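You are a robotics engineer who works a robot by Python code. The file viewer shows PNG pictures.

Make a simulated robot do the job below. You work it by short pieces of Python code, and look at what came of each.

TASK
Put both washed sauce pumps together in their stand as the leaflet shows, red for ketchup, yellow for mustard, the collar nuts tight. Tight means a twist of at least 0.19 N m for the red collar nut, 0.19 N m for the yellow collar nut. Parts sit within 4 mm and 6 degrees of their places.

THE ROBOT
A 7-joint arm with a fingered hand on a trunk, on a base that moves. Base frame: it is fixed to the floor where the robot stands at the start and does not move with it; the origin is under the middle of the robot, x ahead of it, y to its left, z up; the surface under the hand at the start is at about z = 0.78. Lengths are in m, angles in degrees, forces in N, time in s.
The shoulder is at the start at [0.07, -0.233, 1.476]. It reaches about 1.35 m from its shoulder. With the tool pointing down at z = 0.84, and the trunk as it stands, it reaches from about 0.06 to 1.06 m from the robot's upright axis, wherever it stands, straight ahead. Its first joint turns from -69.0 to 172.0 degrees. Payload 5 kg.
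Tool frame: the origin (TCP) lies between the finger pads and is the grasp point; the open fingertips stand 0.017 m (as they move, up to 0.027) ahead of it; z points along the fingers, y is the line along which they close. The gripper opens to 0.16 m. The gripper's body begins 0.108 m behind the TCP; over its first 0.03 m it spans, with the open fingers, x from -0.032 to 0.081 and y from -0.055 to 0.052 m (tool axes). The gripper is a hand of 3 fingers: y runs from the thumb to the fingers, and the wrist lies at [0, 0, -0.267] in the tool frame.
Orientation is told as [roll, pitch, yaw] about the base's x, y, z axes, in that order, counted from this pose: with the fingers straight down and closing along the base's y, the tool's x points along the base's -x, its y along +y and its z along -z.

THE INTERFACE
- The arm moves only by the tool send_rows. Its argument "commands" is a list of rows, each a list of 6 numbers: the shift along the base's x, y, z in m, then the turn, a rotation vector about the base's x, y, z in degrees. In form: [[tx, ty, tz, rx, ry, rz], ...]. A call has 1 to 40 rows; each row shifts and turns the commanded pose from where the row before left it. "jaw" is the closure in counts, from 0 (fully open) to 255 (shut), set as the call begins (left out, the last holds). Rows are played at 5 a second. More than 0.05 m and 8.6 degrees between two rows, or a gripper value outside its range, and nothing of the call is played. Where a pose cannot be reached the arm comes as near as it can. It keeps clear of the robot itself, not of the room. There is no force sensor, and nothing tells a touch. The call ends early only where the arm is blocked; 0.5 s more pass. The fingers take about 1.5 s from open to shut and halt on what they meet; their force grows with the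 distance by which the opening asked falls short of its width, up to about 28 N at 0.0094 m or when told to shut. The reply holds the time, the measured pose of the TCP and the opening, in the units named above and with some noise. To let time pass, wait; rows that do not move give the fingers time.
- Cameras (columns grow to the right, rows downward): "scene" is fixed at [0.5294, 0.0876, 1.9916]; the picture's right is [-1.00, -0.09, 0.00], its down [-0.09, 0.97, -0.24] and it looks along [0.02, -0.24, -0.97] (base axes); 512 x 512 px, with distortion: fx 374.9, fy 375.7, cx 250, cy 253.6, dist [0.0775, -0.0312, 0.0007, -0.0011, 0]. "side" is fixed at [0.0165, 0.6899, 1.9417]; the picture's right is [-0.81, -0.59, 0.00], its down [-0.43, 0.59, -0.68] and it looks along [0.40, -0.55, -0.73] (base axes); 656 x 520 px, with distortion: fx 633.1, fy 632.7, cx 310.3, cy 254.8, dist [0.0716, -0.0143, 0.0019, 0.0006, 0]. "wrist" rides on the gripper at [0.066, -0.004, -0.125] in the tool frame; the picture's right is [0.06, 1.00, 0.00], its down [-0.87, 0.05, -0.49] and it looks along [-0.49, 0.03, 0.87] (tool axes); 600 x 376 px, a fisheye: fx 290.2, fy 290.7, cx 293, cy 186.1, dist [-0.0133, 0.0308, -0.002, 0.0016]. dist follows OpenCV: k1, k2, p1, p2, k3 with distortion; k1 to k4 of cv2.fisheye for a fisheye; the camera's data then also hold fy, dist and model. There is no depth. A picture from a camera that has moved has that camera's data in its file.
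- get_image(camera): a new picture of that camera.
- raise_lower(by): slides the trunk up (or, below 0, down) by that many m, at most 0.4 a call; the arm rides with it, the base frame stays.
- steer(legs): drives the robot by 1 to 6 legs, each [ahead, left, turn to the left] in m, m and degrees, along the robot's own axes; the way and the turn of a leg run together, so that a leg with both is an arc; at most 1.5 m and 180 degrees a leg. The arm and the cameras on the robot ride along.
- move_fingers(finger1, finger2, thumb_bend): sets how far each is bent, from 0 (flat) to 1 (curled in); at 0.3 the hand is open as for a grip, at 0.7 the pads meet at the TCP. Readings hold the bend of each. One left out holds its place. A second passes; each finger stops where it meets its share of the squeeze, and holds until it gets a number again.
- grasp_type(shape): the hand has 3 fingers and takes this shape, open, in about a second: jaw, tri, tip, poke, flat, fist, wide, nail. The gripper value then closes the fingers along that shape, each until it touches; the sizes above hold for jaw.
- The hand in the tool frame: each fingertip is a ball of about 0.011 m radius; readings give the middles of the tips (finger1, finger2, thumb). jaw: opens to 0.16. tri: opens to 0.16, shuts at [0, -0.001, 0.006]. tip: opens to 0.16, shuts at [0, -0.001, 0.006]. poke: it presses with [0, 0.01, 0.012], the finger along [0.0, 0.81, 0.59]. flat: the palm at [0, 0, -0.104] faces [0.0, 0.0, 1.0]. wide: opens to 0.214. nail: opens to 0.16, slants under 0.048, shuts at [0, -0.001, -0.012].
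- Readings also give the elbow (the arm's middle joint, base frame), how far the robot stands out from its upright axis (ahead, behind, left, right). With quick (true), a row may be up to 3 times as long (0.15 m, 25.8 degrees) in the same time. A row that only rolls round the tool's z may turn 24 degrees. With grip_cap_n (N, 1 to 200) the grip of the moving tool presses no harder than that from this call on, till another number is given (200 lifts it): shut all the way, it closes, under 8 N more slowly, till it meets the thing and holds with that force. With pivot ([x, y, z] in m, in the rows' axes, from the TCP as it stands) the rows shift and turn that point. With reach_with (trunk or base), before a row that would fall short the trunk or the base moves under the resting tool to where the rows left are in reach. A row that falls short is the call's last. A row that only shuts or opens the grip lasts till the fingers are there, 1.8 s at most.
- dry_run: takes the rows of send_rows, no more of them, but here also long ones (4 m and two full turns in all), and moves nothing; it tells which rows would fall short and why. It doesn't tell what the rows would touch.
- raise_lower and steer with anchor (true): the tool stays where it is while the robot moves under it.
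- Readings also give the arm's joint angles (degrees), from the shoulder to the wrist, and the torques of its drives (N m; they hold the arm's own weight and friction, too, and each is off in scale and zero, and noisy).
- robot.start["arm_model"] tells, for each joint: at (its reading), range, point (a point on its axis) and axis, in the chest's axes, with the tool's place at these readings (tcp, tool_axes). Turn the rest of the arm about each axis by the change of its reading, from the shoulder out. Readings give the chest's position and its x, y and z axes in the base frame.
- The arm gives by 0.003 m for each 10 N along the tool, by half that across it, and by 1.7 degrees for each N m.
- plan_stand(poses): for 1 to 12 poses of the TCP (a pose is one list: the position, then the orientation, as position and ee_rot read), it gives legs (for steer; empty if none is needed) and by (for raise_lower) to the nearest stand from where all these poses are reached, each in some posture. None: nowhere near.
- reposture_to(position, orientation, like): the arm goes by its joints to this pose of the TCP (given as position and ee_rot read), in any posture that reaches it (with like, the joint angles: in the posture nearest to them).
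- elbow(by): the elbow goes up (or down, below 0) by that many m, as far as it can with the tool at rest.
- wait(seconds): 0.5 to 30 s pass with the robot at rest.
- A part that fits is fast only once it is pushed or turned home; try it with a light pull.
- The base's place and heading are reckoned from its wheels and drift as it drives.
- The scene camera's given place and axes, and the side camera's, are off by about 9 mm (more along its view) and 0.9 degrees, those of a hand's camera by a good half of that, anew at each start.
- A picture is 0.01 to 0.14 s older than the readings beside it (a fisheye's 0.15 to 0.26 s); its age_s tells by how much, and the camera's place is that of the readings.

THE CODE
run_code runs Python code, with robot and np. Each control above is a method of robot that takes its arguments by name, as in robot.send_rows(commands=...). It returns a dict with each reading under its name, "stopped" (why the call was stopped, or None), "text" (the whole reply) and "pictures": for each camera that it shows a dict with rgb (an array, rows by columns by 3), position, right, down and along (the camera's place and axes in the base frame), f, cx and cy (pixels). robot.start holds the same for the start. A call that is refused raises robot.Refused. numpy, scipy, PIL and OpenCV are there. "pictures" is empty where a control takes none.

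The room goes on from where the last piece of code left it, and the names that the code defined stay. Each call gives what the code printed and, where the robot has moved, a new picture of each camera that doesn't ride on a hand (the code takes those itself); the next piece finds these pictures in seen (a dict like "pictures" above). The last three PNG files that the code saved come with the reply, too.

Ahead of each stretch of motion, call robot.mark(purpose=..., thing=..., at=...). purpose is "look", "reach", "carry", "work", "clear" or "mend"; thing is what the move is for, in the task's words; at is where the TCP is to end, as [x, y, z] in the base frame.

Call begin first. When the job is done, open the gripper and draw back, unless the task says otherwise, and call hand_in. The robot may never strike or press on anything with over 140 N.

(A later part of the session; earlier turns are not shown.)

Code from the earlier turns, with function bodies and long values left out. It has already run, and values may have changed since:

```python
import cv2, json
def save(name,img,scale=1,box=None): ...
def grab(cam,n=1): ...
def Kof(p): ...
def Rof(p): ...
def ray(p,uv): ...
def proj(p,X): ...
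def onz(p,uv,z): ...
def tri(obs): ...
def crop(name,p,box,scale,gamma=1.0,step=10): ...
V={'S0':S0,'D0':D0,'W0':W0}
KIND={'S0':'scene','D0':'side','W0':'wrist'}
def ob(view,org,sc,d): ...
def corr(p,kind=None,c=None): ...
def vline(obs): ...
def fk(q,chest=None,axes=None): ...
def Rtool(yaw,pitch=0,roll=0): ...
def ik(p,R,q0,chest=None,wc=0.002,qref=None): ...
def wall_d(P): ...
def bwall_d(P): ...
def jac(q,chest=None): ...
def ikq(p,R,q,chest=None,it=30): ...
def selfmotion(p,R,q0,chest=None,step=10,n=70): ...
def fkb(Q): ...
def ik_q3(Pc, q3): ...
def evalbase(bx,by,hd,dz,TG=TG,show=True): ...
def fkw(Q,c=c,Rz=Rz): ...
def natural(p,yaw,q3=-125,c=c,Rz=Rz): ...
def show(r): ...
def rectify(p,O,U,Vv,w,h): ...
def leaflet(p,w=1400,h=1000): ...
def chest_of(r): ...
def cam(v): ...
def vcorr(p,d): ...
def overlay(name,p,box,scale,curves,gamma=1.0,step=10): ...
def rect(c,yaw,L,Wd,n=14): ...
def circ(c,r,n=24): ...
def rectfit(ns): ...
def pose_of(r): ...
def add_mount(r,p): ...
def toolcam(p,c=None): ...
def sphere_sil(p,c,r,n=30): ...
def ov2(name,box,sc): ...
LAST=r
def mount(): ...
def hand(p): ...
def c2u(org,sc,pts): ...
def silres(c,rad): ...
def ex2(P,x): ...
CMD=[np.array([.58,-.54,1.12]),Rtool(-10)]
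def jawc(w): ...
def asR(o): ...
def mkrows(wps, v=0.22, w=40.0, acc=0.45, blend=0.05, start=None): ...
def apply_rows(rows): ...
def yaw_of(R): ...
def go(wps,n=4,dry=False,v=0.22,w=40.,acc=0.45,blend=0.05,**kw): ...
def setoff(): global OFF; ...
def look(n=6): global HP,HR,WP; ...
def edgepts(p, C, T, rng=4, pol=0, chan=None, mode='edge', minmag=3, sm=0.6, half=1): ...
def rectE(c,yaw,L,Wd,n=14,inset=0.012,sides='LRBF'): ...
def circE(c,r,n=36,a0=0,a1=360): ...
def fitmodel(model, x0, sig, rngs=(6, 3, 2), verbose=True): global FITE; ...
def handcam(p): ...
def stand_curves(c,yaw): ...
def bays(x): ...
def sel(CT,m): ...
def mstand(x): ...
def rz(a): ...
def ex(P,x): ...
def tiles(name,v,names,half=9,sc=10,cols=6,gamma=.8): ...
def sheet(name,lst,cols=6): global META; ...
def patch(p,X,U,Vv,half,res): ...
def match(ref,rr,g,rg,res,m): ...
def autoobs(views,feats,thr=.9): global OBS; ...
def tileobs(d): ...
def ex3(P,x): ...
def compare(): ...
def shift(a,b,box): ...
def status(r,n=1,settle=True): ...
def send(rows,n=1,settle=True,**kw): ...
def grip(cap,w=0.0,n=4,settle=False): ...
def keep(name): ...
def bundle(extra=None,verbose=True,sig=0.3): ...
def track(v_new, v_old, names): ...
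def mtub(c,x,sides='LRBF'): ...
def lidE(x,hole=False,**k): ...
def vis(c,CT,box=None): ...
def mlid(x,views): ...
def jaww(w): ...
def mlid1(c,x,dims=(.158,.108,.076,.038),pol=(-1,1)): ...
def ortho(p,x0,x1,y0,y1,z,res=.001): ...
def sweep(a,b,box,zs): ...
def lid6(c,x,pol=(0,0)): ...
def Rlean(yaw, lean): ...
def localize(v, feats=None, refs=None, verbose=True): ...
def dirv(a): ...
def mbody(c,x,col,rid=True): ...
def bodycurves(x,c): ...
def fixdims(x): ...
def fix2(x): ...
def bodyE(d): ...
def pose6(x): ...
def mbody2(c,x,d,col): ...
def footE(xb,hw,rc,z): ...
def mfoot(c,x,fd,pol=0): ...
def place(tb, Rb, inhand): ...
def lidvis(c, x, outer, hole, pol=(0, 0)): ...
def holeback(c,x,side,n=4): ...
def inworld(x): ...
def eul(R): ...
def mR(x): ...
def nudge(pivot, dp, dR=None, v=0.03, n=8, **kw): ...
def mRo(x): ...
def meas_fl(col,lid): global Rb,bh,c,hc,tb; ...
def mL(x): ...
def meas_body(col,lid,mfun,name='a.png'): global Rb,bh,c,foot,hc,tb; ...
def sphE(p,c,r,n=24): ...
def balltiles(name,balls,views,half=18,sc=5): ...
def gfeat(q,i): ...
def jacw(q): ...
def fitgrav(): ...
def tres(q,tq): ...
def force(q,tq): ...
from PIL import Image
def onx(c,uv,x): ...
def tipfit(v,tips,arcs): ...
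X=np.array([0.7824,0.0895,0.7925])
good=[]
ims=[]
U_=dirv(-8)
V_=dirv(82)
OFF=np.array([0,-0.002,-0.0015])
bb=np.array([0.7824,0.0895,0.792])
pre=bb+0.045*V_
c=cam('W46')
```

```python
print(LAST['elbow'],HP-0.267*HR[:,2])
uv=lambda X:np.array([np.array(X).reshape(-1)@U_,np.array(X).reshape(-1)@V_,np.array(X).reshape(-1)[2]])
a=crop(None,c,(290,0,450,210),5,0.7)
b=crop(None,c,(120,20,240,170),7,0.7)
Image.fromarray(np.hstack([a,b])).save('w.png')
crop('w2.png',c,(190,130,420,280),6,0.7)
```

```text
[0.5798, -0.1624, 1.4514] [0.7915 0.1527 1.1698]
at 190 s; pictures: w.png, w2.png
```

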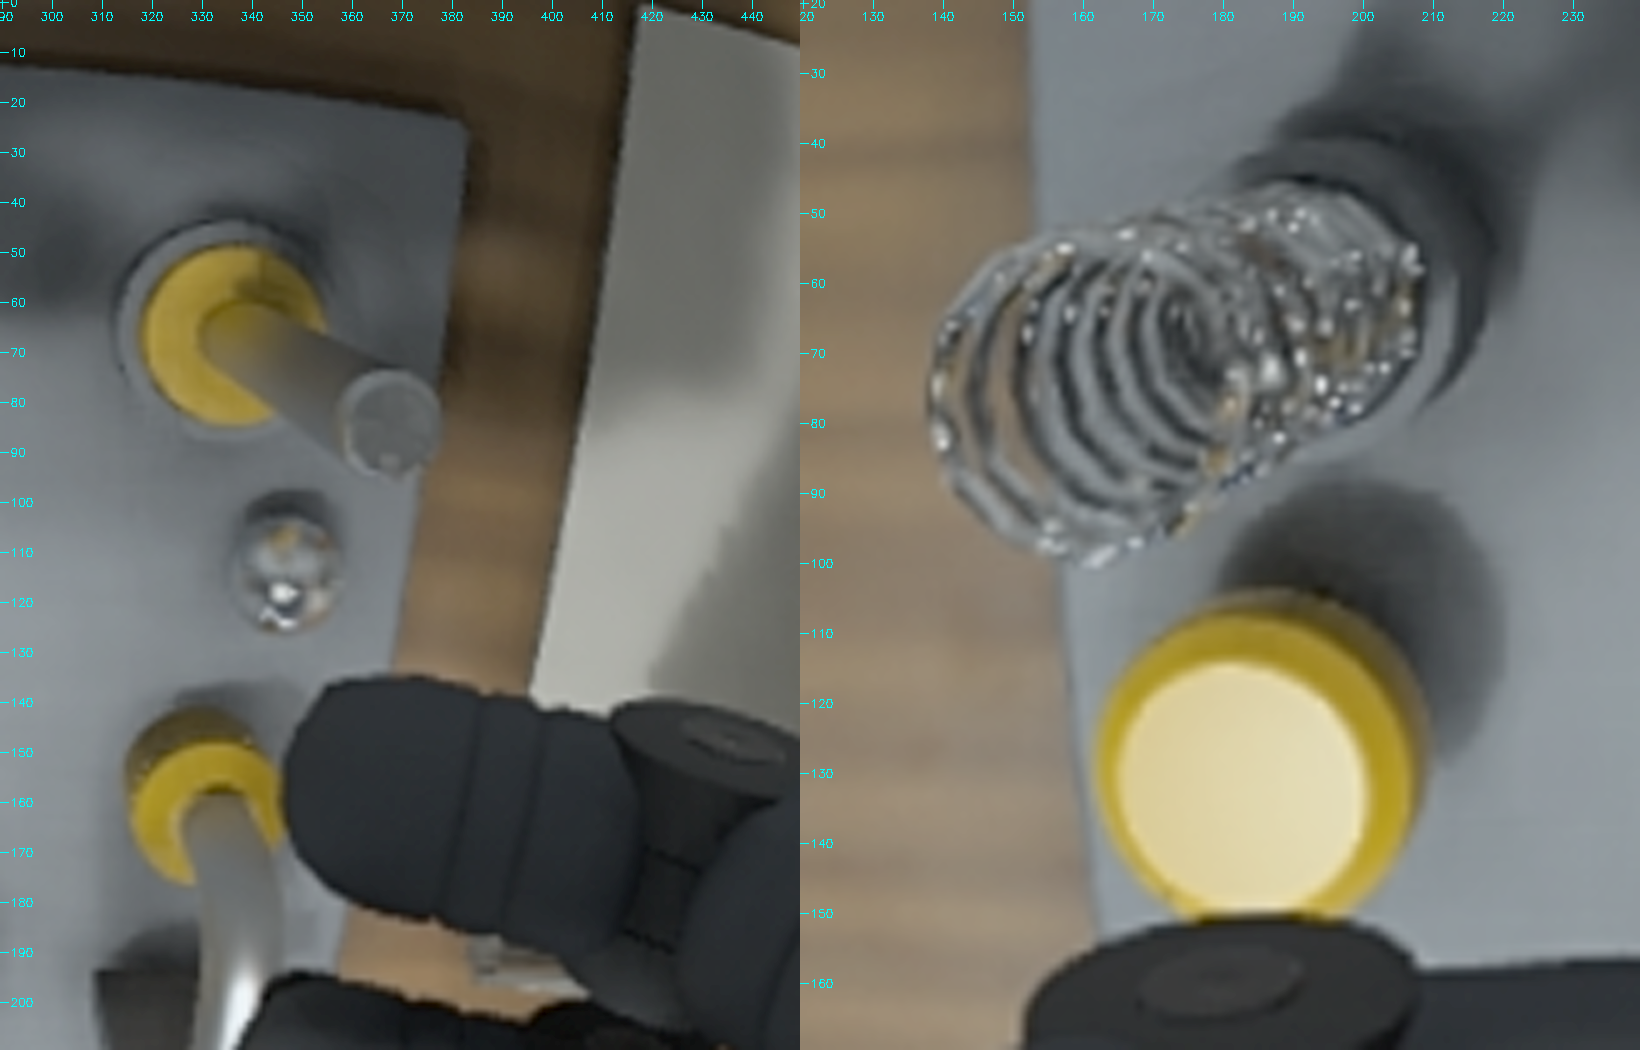

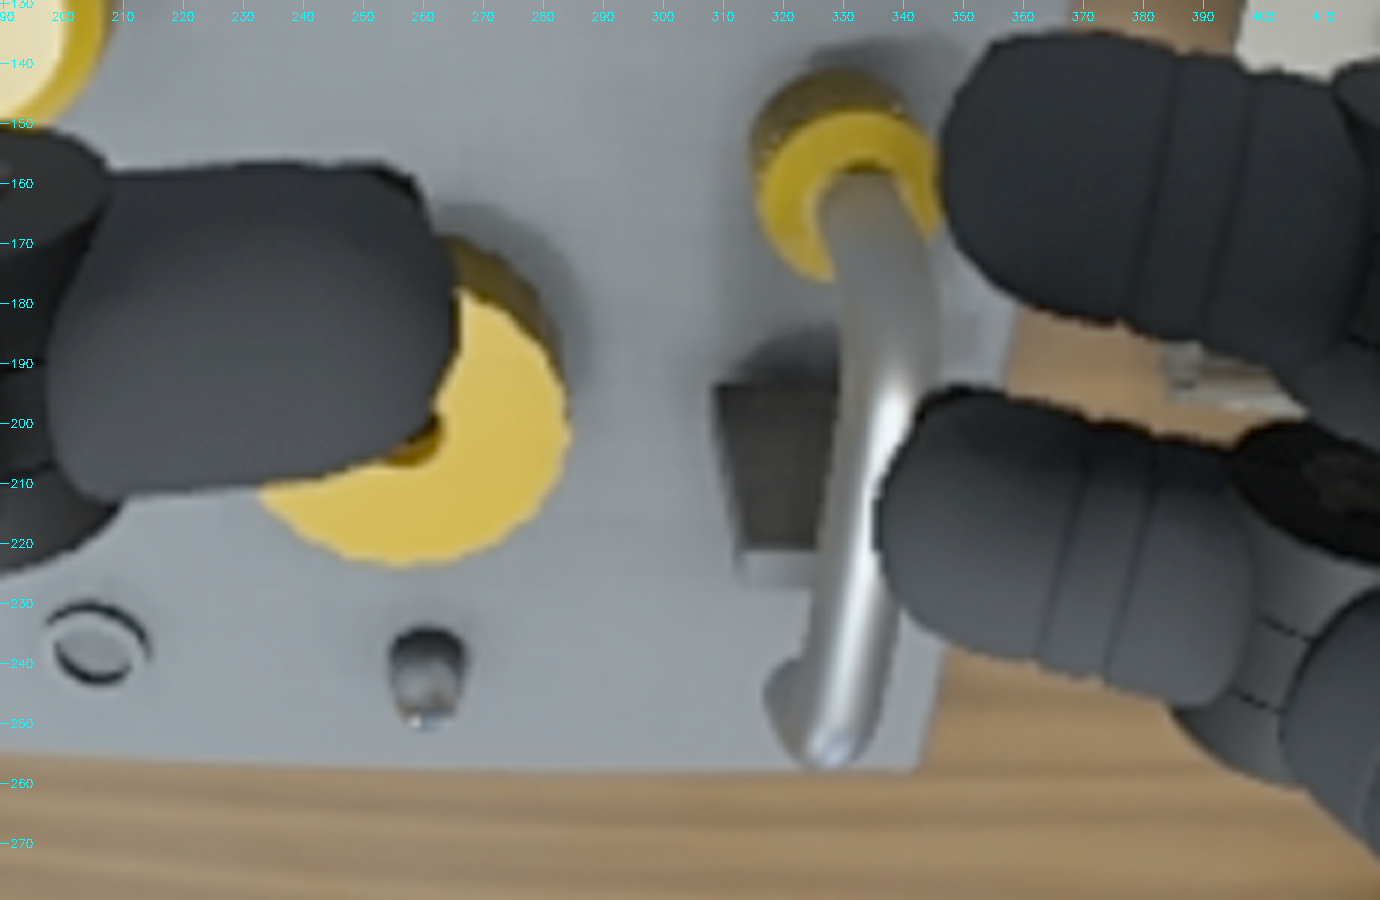

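```python
O=lambda px,z:np.array(onz(c,px,z)).reshape(-1)
bb=O((346.8,114.3),0.792);print('ball',bb,uv(bb))
for px in ((417.5,1),(407,75),(396,135),(384,196)): print('foot',uv(O(px,0.781)))
for px in ((383,25),(371,115),(343,257)): print('tray edge',uv(O(px,0.783)))
print('rod top',uv(O((367.8,84.5),0.88)),uv(O((377.8,84.5),0.88)),'head',uv(O((337,66.5),0.803)),uv(O((318,66.5),0.803)),'cup',uv(O((312.5,64),0.793)))
print('socket top',uv(O((331.5,162.5),0.805)),uv(O((315.5,162),0.805)))
print('small ball',O((261,244),0.7944))
# leaflet edge seen in this view
ed=np.linspace([0.690,0.045,0.782],[0.838,0.024,1.047],40)
overlay('w.png',c,(360,100,600,300),5,[ed],0.7)
for nm in ('side','scene'):
    s=cam(grab(nm,6));globals()['c_'+nm]=s
overlay('s.png',c_side,(90,100,270,330),5,[ed],0.7)
```

```text
ball [0.782  0.0897 0.792 ] [0.7619 0.1976 0.792 ]
foot [0.8689 0.1441 0.781 ]
foot [0.8013 0.144  0.781 ]
foot [0.7437 0.1436 0.781 ]
foot [0.6765 0.141  0.781 ]
tray edge [0.8411 0.1737 0.783 ]
tray edge [0.761  0.1729 0.783 ]
tray edge [0.5928 0.1715 0.783 ]
rod top [0.8022 0.2129 0.88  ] [0.8029 0.2075 0.88  ] head [0.8022 0.2131 0.803 ] [0.8008 0.2276 0.803 ] cup [0.8014 0.2306 0.793 ]
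socket top [0.7226 0.2083 0.805 ] [0.7223 0.2219 0.805 ]
small ball [0.6529 0.1772 0.7944]
at 190 s; pictures: w.png, s.png
```

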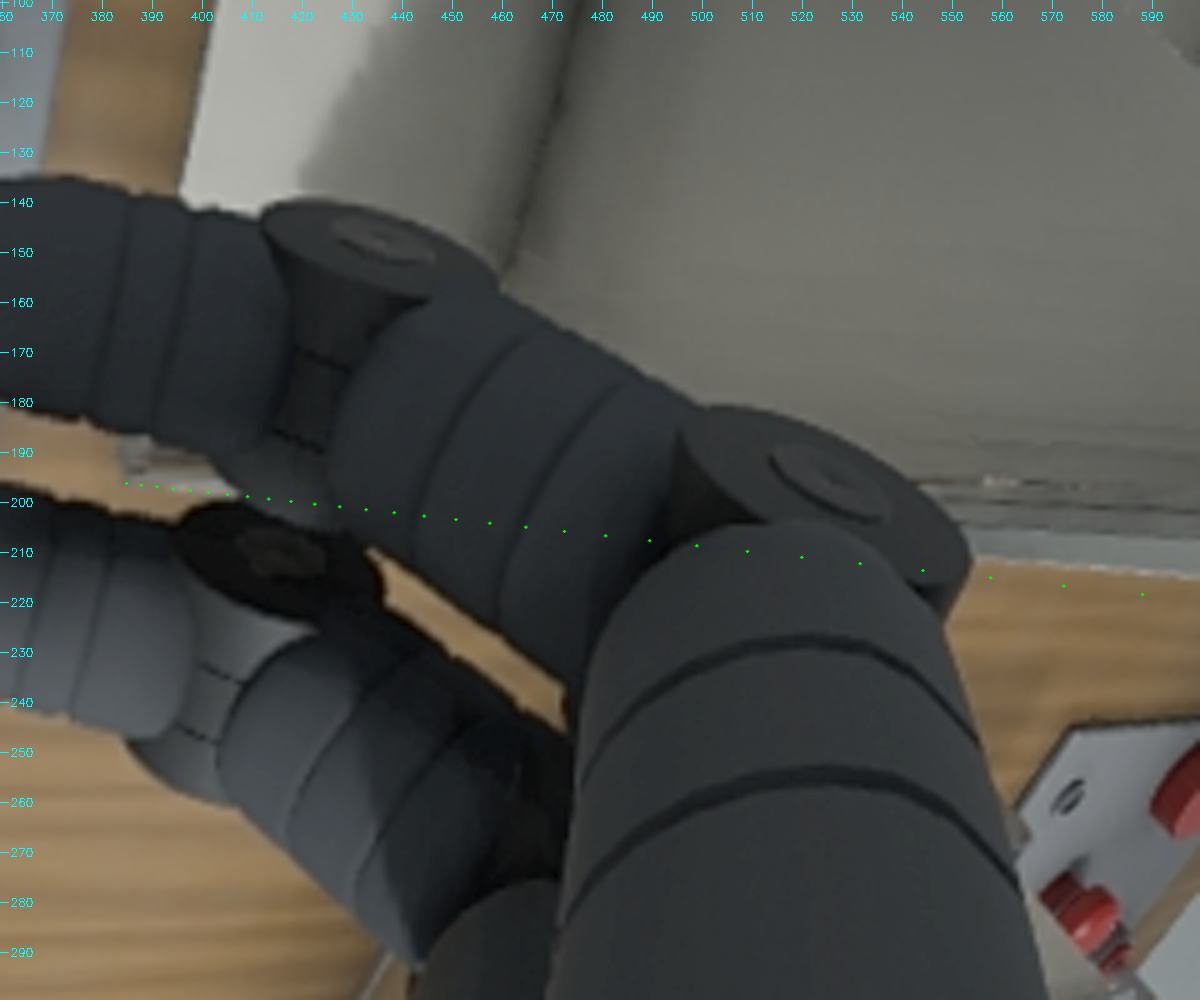

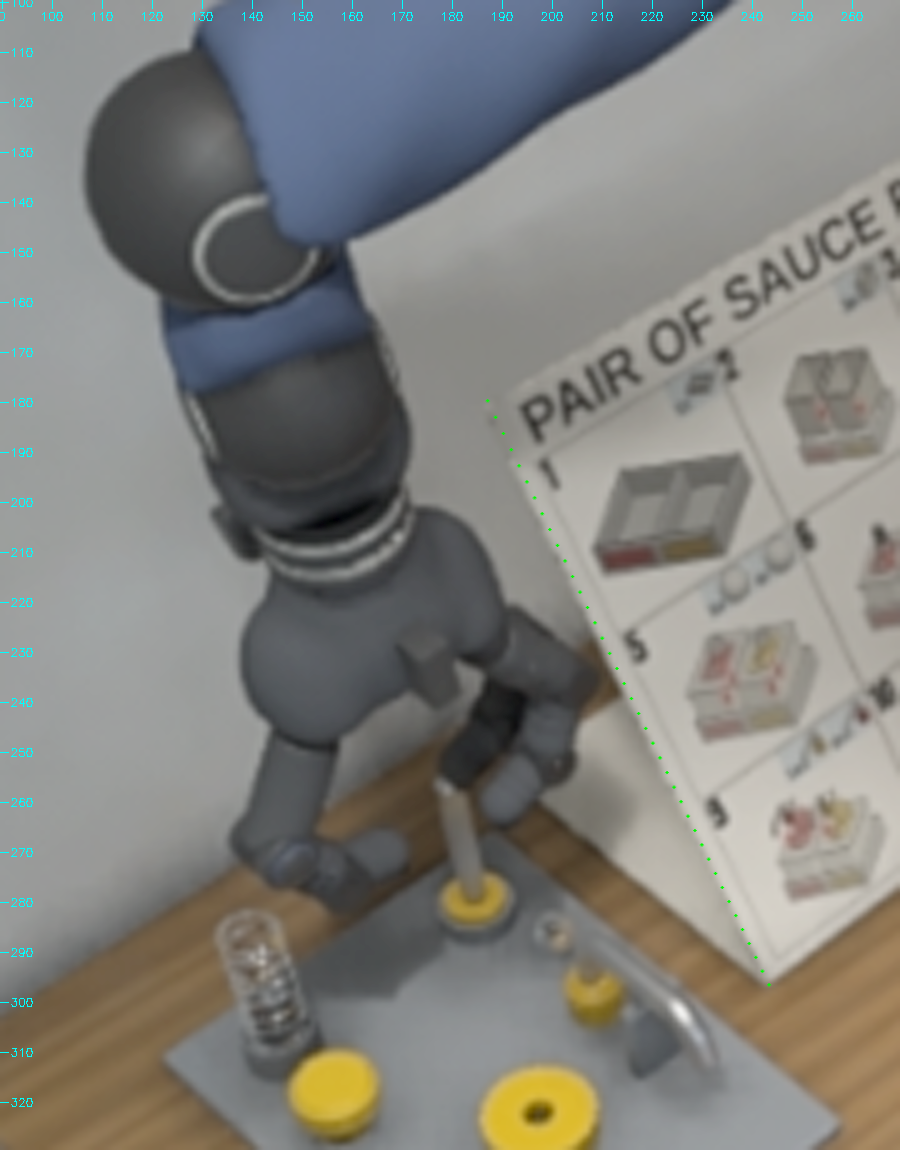

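```python
tc=toolcam(WP)
for x in (0.013,0.015,0.017): print('PIP f1',onx(tc,(526,196),x+.015),'thumb',onx(tc,(91,202),x),'DIP f1',onx(tc,(436,148),x+.013),'thumb',onx(tc,(180,160),x-.002))
def seg(a,b,ra,rb,n=8): return np.c_[np.linspace(a,b,n),np.linspace(ra,rb,n)]
def handmodel(w,shape='nail'):
    y=w/2+0.0112
    if shape=='nail' and w<0.05: tz=-0.012;dip=(y+0.0225,-0.023);pip=(0.060+0.3*(w-0.02),-0.058)
    else: tz=0.006;dip=(y+0.0115,-0.018);pip=(0.057+0.24*(w-0.03),-0.053)
    S=[]
    for x,s in ((.015,1),(-.015,1),(0,-1)):
        T_=[x,s*y,tz];D=[x,s*dip[0],dip[1]];P=[x,s*pip[0],pip[1]];M=[x,s*0.036,-0.108]
        S+=[seg(T_,D,.011,.013),seg(D,P,.013,.016),seg(P,M,.016,.018)]
    S+=[seg([x,0.032,-0.115],[x,0.030,-0.14],.02,.02,4) for x in (-.015,0,.015)]
    S+=[seg([0,-0.028,-0.125],[0,-0.022,-0.14],.028,.028,3),seg([0,0,-0.138],[0,0,-0.2],.035,.035),seg([0,0,-0.2],[0,0,-0.267],.043,.048)]
    S+=[seg([0.04,y_,-0.123],[0.068,y_,-0.123],.015,.015,4) for y_ in (-0.016,0.004)]
    return np.vstack(S)
def W_(u,v,z): return u*U_+v*V_+np.array([0,0,z])
def d_leaf(P):
    u=P@U_;v=P@V_;z=P[:,2];a=np.array([0.677,0.782]);b=np.array([0.8265,1.047]);t=np.clip((np.c_[u,z]-a)@(b-a)/((b-a)@(b-a)),0,1)
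    d=np.maximum(np.linalg.norm(np.c_[u,z]-a-t[:,None]*(b-a),axis=1)-0.002,0);return np.hypot(d,np.maximum(v-0.1435,0))
def d_cyl(P,c,r,z1):
    dr=np.linalg.norm(P[:,:2]-c[:2],axis=1)-r;dz=P[:,2]-z1
    return np.where((dr<0)&(dz<0),np.maximum(dr,dz),np.hypot(np.maximum(dr,0),np.maximum(dz,0)))
pisY=W_(0.8022,0.213,0.88);sokY=W_(0.7226,0.2083,0.805)
OBSY={'leaf':d_leaf,'rod':lambda P:d_cyl(P,pisY,.0055,.88),'head':lambda P:d_cyl(P,pisY,.0147,.804),'cup':lambda P:d_cyl(P,pisY,.018,.794),'sock':lambda P:d_cyl(P,sokY,.0137,.807),'pipe':lambda P:d_cyl(P,sokY,.0065,.84)}
def clear(pos,R,w,obs,shape='nail'):
    S=handmodel(w,shape);P=pos+S[:,:3]@R.T
    return {k:round(float((f(P)-S[:,3]).min()*1000),1) for k,f in obs.items()}
for lean in (0,4,6):
    print('lean',lean)
    for dv,z in ((0.045,0.905),(0.036,0.86),(0.028,0.835),(0.016,0.815),(0.006,0.803),(0.003,0.795),(0.003,0.786)):
        print(dv,z,clear(W_(0.7619,0.1976+dv,z),Rlean(172,lean),0.032,OBSY))
    print('closed',clear(W_(0.7619,0.1976+0.003,0.786),Rlean(172,lean),0.010,OBSY))
wr=W_(0.7619,0.22,1.052)
for el in ([0.58,-0.2,1.33],[0.58,-0.19,1.36]):
    P=np.linspace(wr,el,30);print((d_leaf(P)-np.linspace(.048,.06,30)).min())
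```

```text
PIP f1 [ 0.028   0.0671 -0.0589] thumb [ 0.013  -0.0717 -0.0546] DIP f1 [ 0.026   0.0504 -0.0205] thumb [ 0.011  -0.0527 -0.0164]
PIP f1 [ 0.03    0.0625 -0.0626] thumb [ 0.015  -0.0691 -0.0573] DIP f1 [ 0.028   0.047  -0.0262] thumb [ 0.013  -0.051  -0.0205]
PIP f1 [ 0.032   0.0579 -0.0663] thumb [ 0.017  -0.0665 -0.06  ] DIP f1 [ 0.03    0.0436 -0.0319] thumb [ 0.015  -0.0492 -0.0247]
lean 0
0.045 0.905 {'leaf': 19.5, 'rod': 31.0, 'head': 102.5, 'cup': 112.2, 'sock': 99.6, 'pipe': 68.3}
0.036 0.86 {'leaf': 10.8, 'rod': 9.6, 'head': 58.0, 'cup': 67.4, 'sock': 54.9, 'pipe': 25.7}
0.028 0.835 {'leaf': 3.0, 'rod': 12.7, 'head': 34.4, 'cup': 43.2, 'sock': 30.9, 'pipe': 9.9}
0.016 0.815 {'leaf': -1.4, 'rod': 20.2, 'head': 20.8, 'cup': 26.9, 'sock': 16.6, 'pipe': 15.2}
0.006 0.803 {'leaf': -4.2, 'rod': 27.6, 'head': 20.3, 'cup': 22.5, 'sock': 16.6, 'pipe': 22.6}
0.003 0.795 {'leaf': -3.5, 'rod': 23.0, 'head': 17.4, 'cup': 17.1, 'sock': 17.8, 'pipe': 25.0}
0.003 0.786 {'leaf': -0.3, 'rod': 14.0, 'head': 17.2, 'cup': 14.3, 'sock': 17.8, 'pipe': 25.0}
closed {'leaf': 1.2, 'rod': 14.0, 'head': 12.5, 'cup': 9.6, 'sock': 9.4, 'pipe': 16.6}
lean 4
0.045 0.905 {'leaf': 23.8, 'rod': 32.7, 'head': 104.4, 'cup': 114.1, 'sock': 101.5, 'pipe': 70.1}
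0.036 0.86 {'leaf': 15.3, 'rod': 9.4, 'head': 59.8, 'cup': 69.3, 'sock': 56.7, 'pipe': 27.3}
0.028 0.835 {'leaf': 6.8, 'rod': 12.3, 'head': 36.0, 'cup': 44.9, 'sock': 32.6, 'pipe': 10.3}
0.016 0.815 {'leaf': 0.1, 'rod': 19.6, 'head': 21.8, 'cup': 28.3, 'sock': 17.6, 'pipe': 14.6}
0.006 0.803 {'leaf': -1.8, 'rod': 27.3, 'head': 20.0, 'cup': 21.5, 'sock': 16.5, 'pipe': 21.9}
0.003 0.795 {'leaf': -0.7, 'rod': 22.2, 'head': 17.5, 'cup': 16.5, 'sock': 17.2, 'pipe': 24.3}
0.003 0.786 {'leaf': 2.7, 'rod': 13.4, 'head': 17.5, 'cup': 14.3, 'sock': 17.1, 'pipe': 24.3}
closed {'leaf': 5.2, 'rod': 13.4, 'head': 11.8, 'cup': 9.2, 'sock': 8.8, 'pipe': 16.0}
lean 6
0.045 0.905 {'leaf': 26.0, 'rod': 33.6, 'head': 105.3, 'cup': 115.0, 'sock': 102.4, 'pipe': 71.1}
0.036 0.86 {'leaf': 17.7, 'rod': 9.3, 'head': 60.6, 'cup': 70.2, 'sock': 57.6, 'pipe': 28.1}
0.028 0.835 {'leaf': 8.9, 'rod': 12.0, 'head': 36.8, 'cup': 45.8, 'sock': 33.4, 'pipe': 10.6}
0.016 0.815 {'leaf': 1.0, 'rod': 19.2, 'head': 22.3, 'cup': 28.9, 'sock': 18.1, 'pipe': 14.3}
0.006 0.803 {'leaf': -0.7, 'rod': 26.8, 'head': 19.9, 'cup': 21.1, 'sock': 16.5, 'pipe': 21.5}
0.003 0.795 {'leaf': 0.5, 'rod': 22.3, 'head': 17.6, 'cup': 16.3, 'sock': 16.8, 'pipe': 23.9}
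0.003 0.786 {'leaf': 3.9, 'rod': 13.7, 'head': 17.6, 'cup': 14.3, 'sock': 16.7, 'pipe': 23.9}
closed {'leaf': 6.7, 'rod': 13.7, 'head': 11.5, 'cup': 9.0, 'sock': 8.5, 'pipe': 15.7}
0.04374527178873091
0.04492169559491843
at 190 s; pictures: none, as the robot has not moved
```

```python
OBSY['ball']=lambda P:np.linalg.norm(P-bb,axis=1)-0.009
def bestpath(R,w,yaw,zs,yb=0.004):
    out=[]
    fin=bb-R@np.array([0,yb,-0.0075]);fin[2]=0.786
    for z in zs:
        best=None
        for dv in np.arange(0,0.0501,0.002):
            for du in (-0.004,0,0.004,0.008):
                if z<0.79 and (dv>0 or du!=0): continue
                p=fin+dv*V_+du*U_;p[2]=z;cl=clear(p,R,w,OBSY);m=min(min(v for k,v in cl.items() if k!='ball'),cl['ball']*1.5)
                m2=min(m,14)-dv*20-abs(du)*50
                if best is None or m2>best[0]: best=(m2,m,dv,du,cl)
        out.append((z,)+best[1:])
    return fin,out
for yaw,lean in ((172,4),(182,3),(182,5),(188,3),(188,5)):
    R=Rlean(yaw,lean);fin,out=bestpath(R,0.026,yaw,(0.786,0.792,0.798,0.804,0.812,0.825,0.84,0.86,0.88))
    print(yaw,lean,'closed',clear(fin,R,0.010,OBSY))
    print('   ',[(o[0],round(o[1],1),round(o[2],3),o[3],min(o[4],key=o[4].get)) for o in out])
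```

```text
172 4 closed {'leaf': 5.5, 'rod': 13.5, 'head': 11.5, 'cup': 8.8, 'sock': 8.4, 'pipe': 15.6, 'ball': 0.4}
    [(0.786, 3.7, np.float64(0.0), 0, 'leaf'), (0.792, 6.6, np.float64(0.0), 0.008, 'ball'), (0.798, 7.5, np.float64(0.006), 0.008, 'ball'), (0.804, 9.0, np.float64(0.014), 0.004, 'ball'), (0.812, 9.7, np.float64(0.02), 0.004, 'rod'), (0.825, 8.5, np.float64(0.022), 0.004, 'leaf'), (0.84, 11.7, np.float64(0.046), -0.004, 'rod'), (0.86, 13.6, np.float64(0.028), -0.004, 'leaf'), (0.88, 14.1, np.float64(0.03), -0.004, 'leaf')]
182 3 closed {'leaf': 6.5, 'rod': 14.0, 'head': 8.2, 'cup': 5.6, 'sock': 11.8, 'pipe': 19.0, 'ball': 0.4}
    [(0.786, 5.6, np.float64(0.0), 0, 'leaf'), (0.792, 8.5, np.float64(0.0), 0.008, 'ball'), (0.798, 7.7, np.float64(0.008), 0, 'ball'), (0.804, 8.7, np.float64(0.012), 0, 'leaf'), (0.812, 9.8, np.float64(0.018), 0, 'rod'), (0.825, 7.9, np.float64(0.022), 0, 'rod'), (0.84, 9.8, np.float64(0.028), -0.004, 'rod'), (0.86, 9.3, np.float64(0.028), -0.004, 'leaf'), (0.88, 14.1, np.float64(0.04), -0.004, 'rod')]
182 5 closed {'leaf': 8.3, 'rod': 13.9, 'head': 8.1, 'cup': 5.7, 'sock': 11.7, 'pipe': 18.9, 'ball': 0.4}
    [(0.786, 7.1, np.float64(0.0), 0, 'ball'), (0.792, 9.5, np.float64(0.0), 0.008, 'ball'), (0.798, 9.3, np.float64(0.002), 0.008, 'ball'), (0.804, 9.6, np.float64(0.012), 0, 'leaf'), (0.812, 9.8, np.float64(0.018), 0, 'rod'), (0.825, 8.3, np.float64(0.02), 0, 'leaf'), (0.84, 9.8, np.float64(0.028), -0.004, 'rod'), (0.86, 9.8, np.float64(0.028), -0.004, 'rod'), (0.88, 14.0, np.float64(0.03), -0.004, 'rod')]
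188 3 closed {'leaf': 7.7, 'rod': 14.0, 'head': 6.3, 'cup': 3.8, 'sock': 9.9, 'pipe': 17.1, 'ball': 0.4}
    [(0.786, 7.2, np.float64(0.0), 0, 'ball'), (0.792, 7.6, np.float64(0.004), 0, 'ball'), (0.798, 7.9, np.float64(0.0), 0.008, 'leaf'), (0.804, 8.8, np.float64(0.012), -0.004, 'leaf'), (0.812, 10.9, np.float64(0.018), -0.004, 'rod'), (0.825, 9.3, np.float64(0.022), -0.004, 'rod'), (0.84, 7.9, np.float64(0.026), -0.004, 'rod'), (0.86, 7.1, np.float64(0.026), -0.004, 'leaf'), (0.88, 14.1, np.float64(0.05), -0.004, 'rod')]
188 5 closed {'leaf': 9.5, 'rod': 13.9, 'head': 6.2, 'cup': 3.9, 'sock': 10.0, 'pipe': 17.2, 'ball': 0.4}
    [(0.786, 8.4, np.float64(0.0), 0, 'ball'), (0.792, 8.8, np.float64(0.0), 0.004, 'ball'), (0.798, 8.7, np.float64(0.002), 0.004, 'leaf'), (0.804, 9.8, np.float64(0.012), -0.004, 'leaf'), (0.812, 10.8, np.float64(0.018), -0.004, 'rod'), (0.825, 9.3, np.float64(0.022), -0.004, 'rod'), (0.84, 8.5, np.float64(0.024), -0.004, 'rod'), (0.86, 7.8, np.float64(0.026), -0.004, 'rod'), (0.88, 14.1, np.float64(0.044), -0.004, 'rod')]
at 190 s; pictures: none, as the robot has not moved
```

```python
setoff();print(OFF)
OFF=np.array([0,-0.0008,-0.0025])
Rb=Rlean(180,4)
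fin=bb-Rb@np.array([0,0.004,-0.0075]);fin[2]=0.786
def P_(z,dv,du): p=fin+dv*V_+du*U_;p[2]=z;return p
PATH=[(0.88,0.033,-0.005),(0.86,0.030,-0.005),(0.84,0.027,-0.003),(0.825,0.023,0),(0.812,0.018,0),(0.804,0.012,0)]
for k in PATH: print(k,clear(P_(*k),Rb,0.026,OBSY))
r=go([(P_(*k),Rb) for k in PATH],n=8,v=0.06,acc=0.2,jaw=jawc(0.027))
print(LAST['fingertips'],LAST['grip_width'])
keep('W47');c=cam('W47')
print(force(np.array(LAST['joint angles']),np.array(LAST['joint torques'])))
overlay('w.png',c,(200,20,480,270),4.5,[sphere_sil(c,bb,0.009),circ(pisY,.0054),circ(sokY,.0137)],0.6)
```

```text
[-0.0002 -0.0002 -0.0031]
(0.88, 0.033, -0.005) {'leaf': 18.2, 'rod': 15.1, 'head': 79.6, 'cup': 89.1, 'sock': 76.1, 'pipe': 44.9, 'ball': 83.6}
(0.86, 0.03, -0.005) {'leaf': 12.7, 'rod': 11.1, 'head': 59.9, 'cup': 69.3, 'sock': 56.2, 'pipe': 26.2, 'ball': 63.6}
(0.84, 0.027, -0.003) {'leaf': 9.7, 'rod': 9.9, 'head': 40.0, 'cup': 49.2, 'sock': 37.0, 'pipe': 11.8, 'ball': 43.7}
(0.825, 0.023, 0) {'leaf': 9.6, 'rod': 8.3, 'head': 25.1, 'cup': 34.2, 'sock': 24.1, 'pipe': 11.3, 'ball': 28.2}
(0.812, 0.018, 0) {'leaf': 10.0, 'rod': 10.7, 'head': 14.0, 'cup': 22.0, 'sock': 14.3, 'pipe': 13.3, 'ball': 16.0}
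(0.804, 0.012, 0) {'leaf': 8.3, 'rod': 14.4, 'head': 10.2, 'cup': 15.9, 'sock': 11.9, 'pipe': 16.5, 'ball': 10.0}
t 193.3 hand [0.783  0.1049 0.8044] [  3.84   0.23 179.89] | hand-cmd [-0.7 -1.  -2.1] rep-cmd [-1.7 -0.6 -0.4] [4.0, 0.2, 180.0] grip 0.0267
   q [82.5, 13.4, -119.7, 77.5, -61.3, -3.1, -119.4] tq [54.58, 0.36, 13.74, -2.77, -0.33, 0.03, -0.28] elbow wall 0.651 
[[0.0153, 0.0239, -0.0114], [-0.0152, 0.024, -0.011], [-0.0006, -0.0252, -0.0135]] 0.0267
[ 0.4331 -0.0088 -1.1445]
at 193 s; pictures: scene, side, w.png
```

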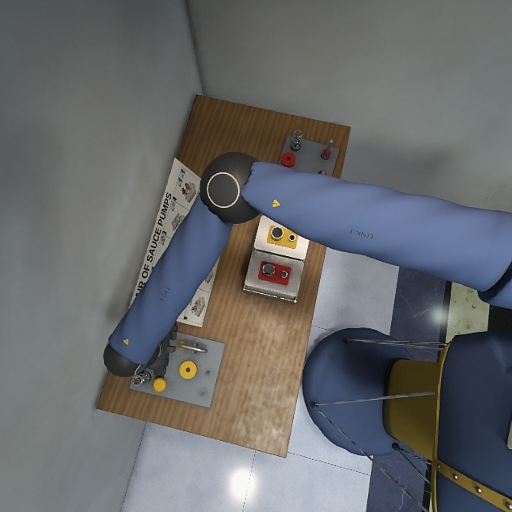

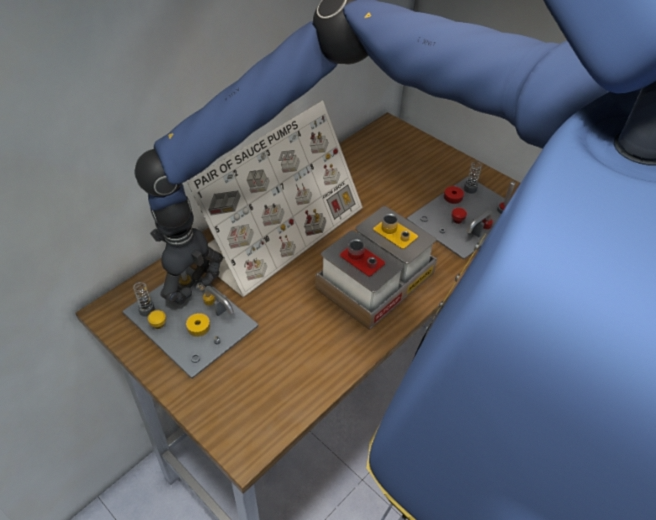

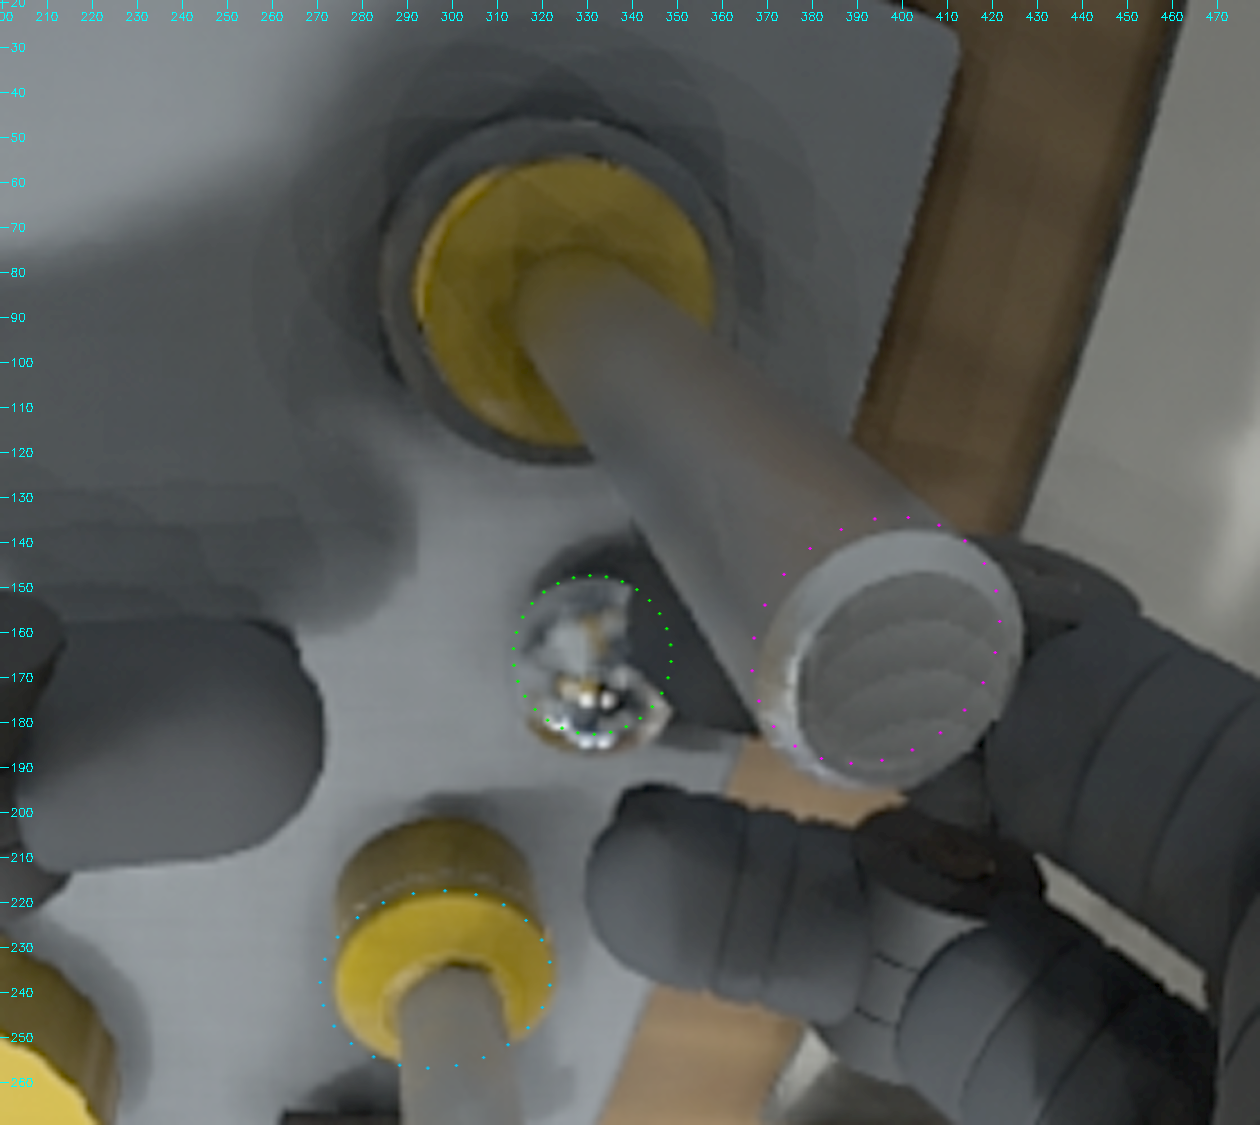

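```python
X,res=tri([(cam('W46'),(346.8,114.3)),(c,(332,168.5))]);print(X,res,uv(X))
for z in (0.792,0.7965): print(z,uv(onz(cam('W46'),(346.8,114.3),z)),uv(onz(c,(332,168.5),z)))
a=crop(None,c,(300,125,370,195),10,0.45);b=crop(None,cam('W46'),(329,94,364,129),20,0.6)
Image.fromarray(np.hstack([a,b])).save('w.png')
```

```text
[0.7853 0.092  0.8031] [0.0003, 0.0003] [0.7649 0.2004 0.8031]
0.792 [0.7619 0.1976 0.792 ] [0.76   0.1966 0.792 ]
0.7965 [0.7631 0.1989 0.7965] [0.762  0.198  0.7965]
at 193 s; pictures: w.png
```

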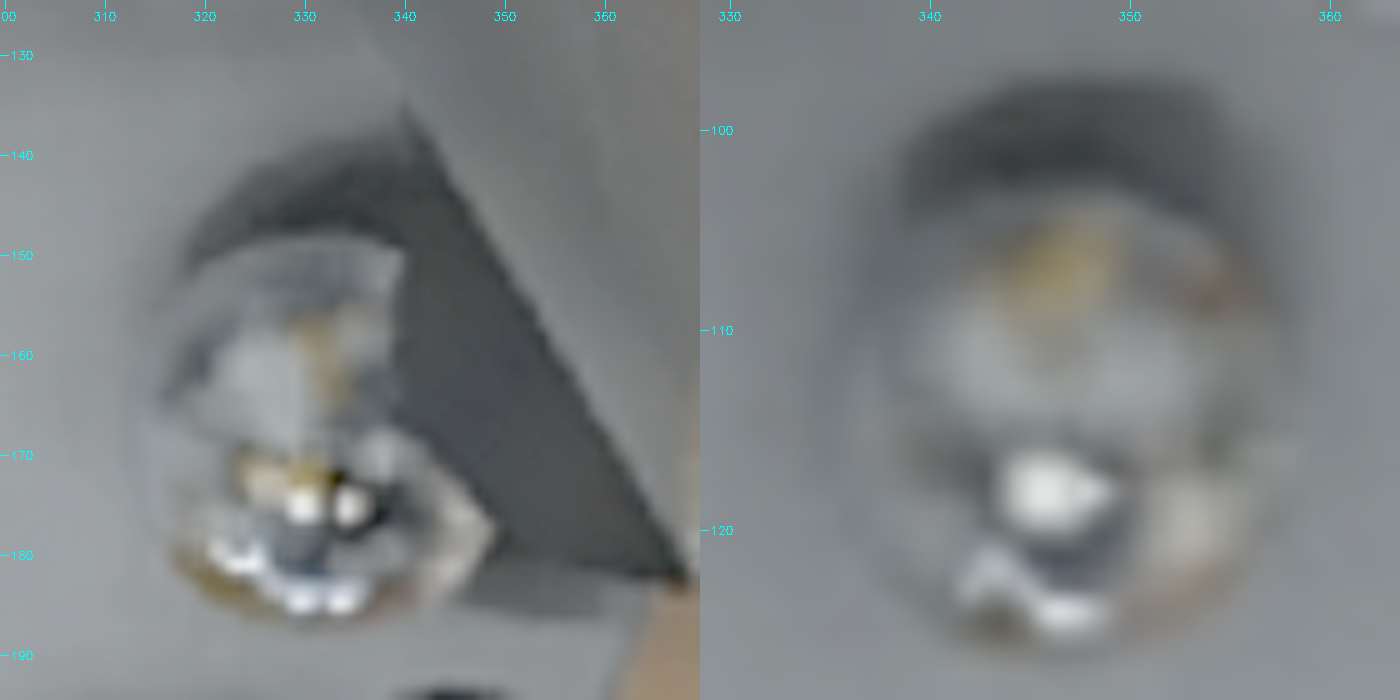

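```python
bb=np.array(onz(c,(332,168),0.7926)).reshape(-1);bb=0.75*bb+0.25*np.array(onz(cam('W46'),(346.8,114.6),0.7926)).reshape(-1)
OFF=0.5*(OFF+HP-CMD[0]);print(OFF)
fin=bb-Rb@np.array([0,0.0035,-0.0075]);fin[2]=0.7845
r=go([(P_(0.798,0.006,0.001),Rb),(P_(0.792,0.001,0),Rb),(fin,Rb)],n=8,v=0.03,acc=0.15)
keep('W48');c=cam('W48');tc=toolcam(WP)
print(force(np.array(LAST['joint angles']),np.array(LAST['joint torques'])))
overlay('w.png',tc,(220,100,420,270),5,[sphere_sil(tc,np.array([0,0.0035,-0.008]),0.0096)],0.55)
```

```text
[-0.0003 -0.0009 -0.0023]
t 195.3 hand [0.781  0.0939 0.7862] [  3.77   0.24 179.93] | hand-cmd [-0.2  0.7 -0.7] rep-cmd [-1.6  1.2  0.1] [3.8, 0.1, 180.0] grip 0.0271
   q [81.4, 14.1, -120.2, 76.9, -60.0, -3.6, -120.4] tq [50.89, 0.39, 12.9, -2.51, -0.27, 0.32, -0.34] elbow wall 0.643 
[ 1.1731 -0.4077  2.1995]
at 195 s; pictures: scene, side, w.png
```

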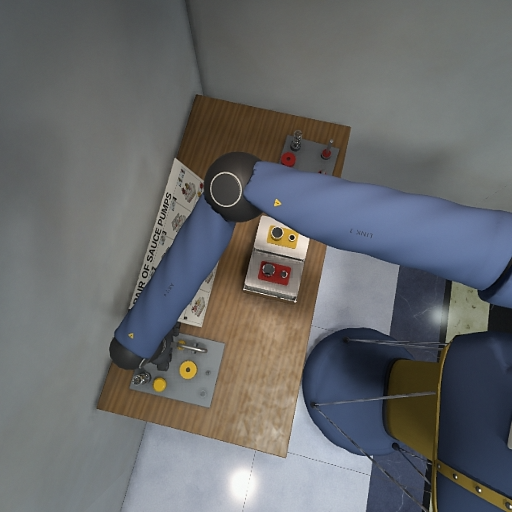

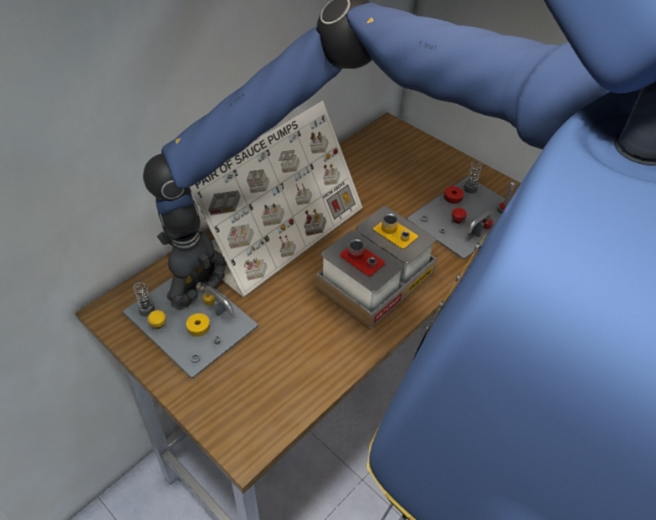

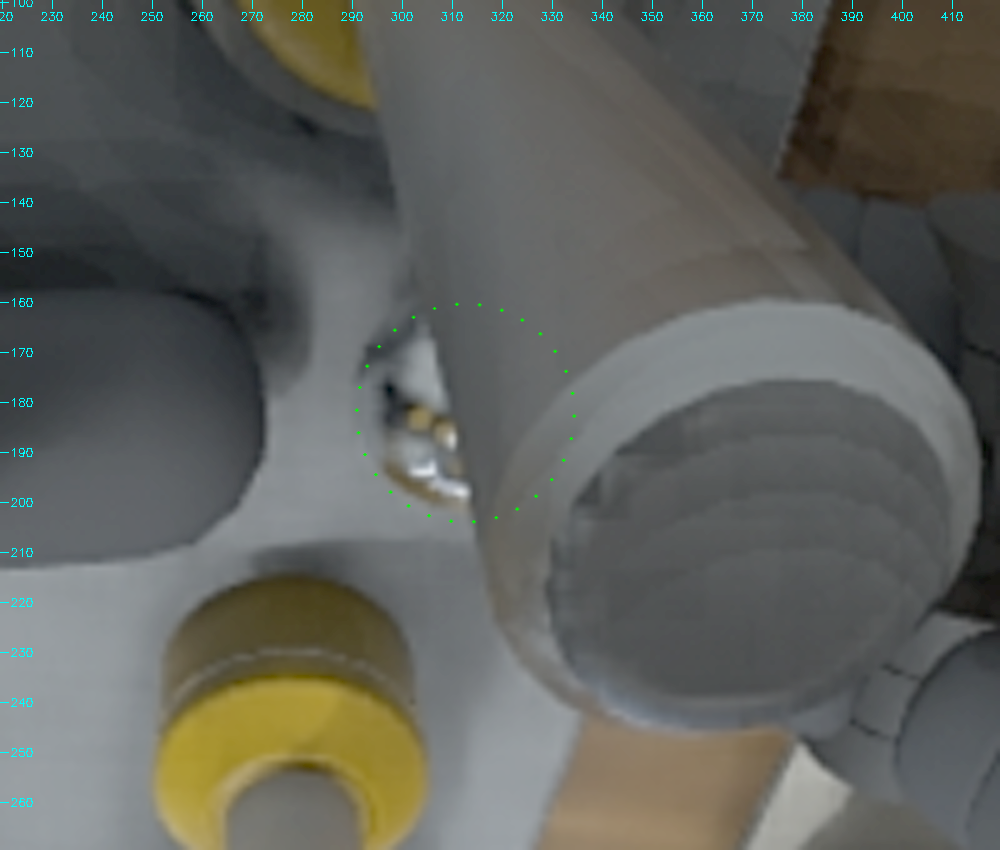

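```python
r=send([[0]*6,[0]*6],6,settle=True,jaw=255,grip_cap_n=5)
print(LAST['fingertips'],LAST['bend'],LAST['grip_width'])
keep('W49');tc=toolcam(WP)
print(force(np.array(LAST['joint angles']),np.array(LAST['joint torques'])))
overlay('w.png',tc,(220,100,420,270),5,[sphere_sil(tc,np.array([0,0.0035,-0.0065]),0.0096)],0.55)
```

```text
t 197.3 hand [0.7807 0.0934 0.7857] [  3.88   0.15 179.98] | hand-cmd [-0.5  0.2 -1.1] rep-cmd [-2.   0.5  0.1] [4.0, 0.2, 180.0] grip 0.0088
   q [81.4, 14.0, -120.3, 76.8, -60.0, -3.6, -120.4] tq [52.17, 0.5, 12.72, -3.29, -0.53, 0.21, -0.29] elbow wall 0.643 
[[0.0148, 0.014, -0.0107], [-0.0149, 0.0116, -0.0112], [-0.0007, -0.0188, -0.0138]] [0.73, 0.74, 0.57] 0.0088
[1.1014 0.3445 0.7822]
at 197 s; pictures: scene, side, w.png
```

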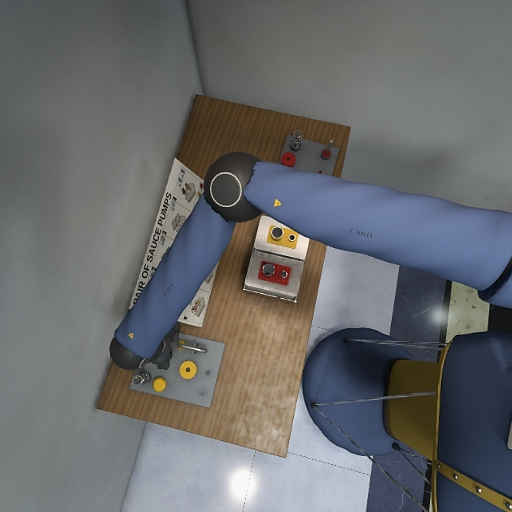

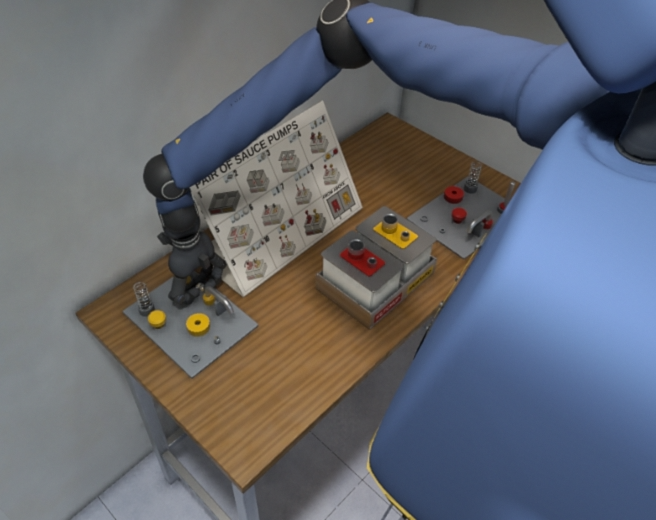

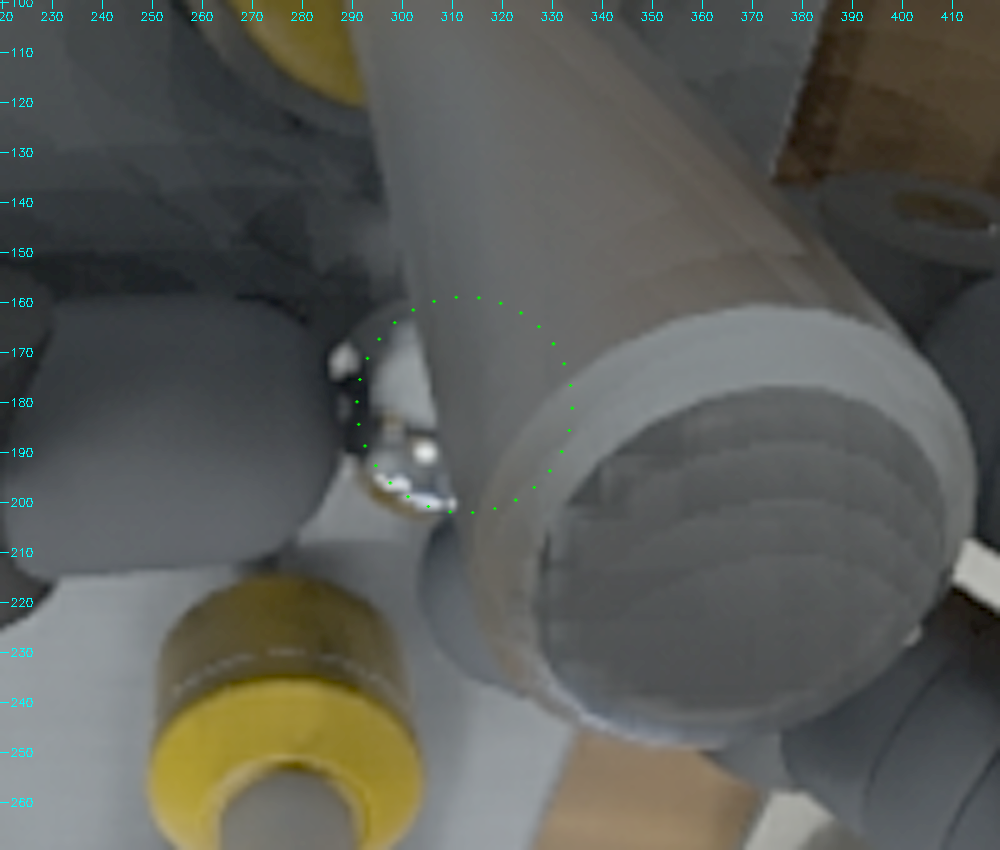

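```python
robot.mark(purpose="carry",thing="big ball for the yellow pump",at=[0.485,-0.2395,0.936])
r=go([(P_(0.792,0.001,0),Rb),(P_(0.798,0.005,0.001),Rb),(P_(0.804,0.010,0),Rb)],n=6,v=0.025,acc=0.15)
print(LAST['fingertips'],LAST['bend'],LAST['grip_width'])
keep('W50');tc=toolcam(WP)
overlay('w.png',tc,(220,100,420,270),5,[sphere_sil(tc,np.array([0,0.001,-0.0065]),0.0096)],0.55)
for k in PATH: print(k,clear(P_(*k),Rb,0.009,OBSY))
```

```text
t 199.3 hand [0.7825 0.1049 0.804 ] [   3.77    0.26 -179.99] | hand-cmd [-0.2  1.8 -2.3] rep-cmd [-0.5  0.9 -1.1] [4.0, 0.2, 180.0] grip 0.0084
   q [82.5, 13.6, -119.6, 77.7, -61.3, -3.2, -119.4] tq [53.76, -0.18, 14.61, -2.52, -0.29, 0.0, -0.22] elbow wall 0.650 
[[0.0148, 0.014, -0.0107], [-0.0149, 0.0116, -0.0112], [-0.0007, -0.0188, -0.0138]] [0.73, 0.74, 0.57] 0.0084
(0.88, 0.033, -0.005) {'leaf': 22.4, 'rod': 17.1, 'head': 79.5, 'cup': 88.9, 'sock': 75.4, 'pipe': 44.2, 'ball': 83.8}
(0.86, 0.03, -0.005) {'leaf': 16.8, 'rod': 11.5, 'head': 59.8, 'cup': 69.0, 'sock': 55.4, 'pipe': 25.0, 'ball': 63.8}
(0.84, 0.027, -0.003) {'leaf': 13.6, 'rod': 10.3, 'head': 39.8, 'cup': 48.9, 'sock': 35.8, 'pipe': 9.4, 'ball': 44.0}
(0.825, 0.023, 0) {'leaf': 12.4, 'rod': 8.2, 'head': 24.6, 'cup': 33.6, 'sock': 22.1, 'pipe': 7.6, 'ball': 28.2}
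(0.812, 0.018, 0) {'leaf': 11.9, 'rod': 9.5, 'head': 12.9, 'cup': 21.1, 'sock': 10.9, 'pipe': 8.5, 'ball': 15.3}
(0.804, 0.012, 0) {'leaf': 9.6, 'rod': 11.8, 'head': 7.9, 'cup': 14.3, 'sock': 6.7, 'pipe': 10.8, 'ball': 7.9}
at 199 s; pictures: scene, side, w.png
```

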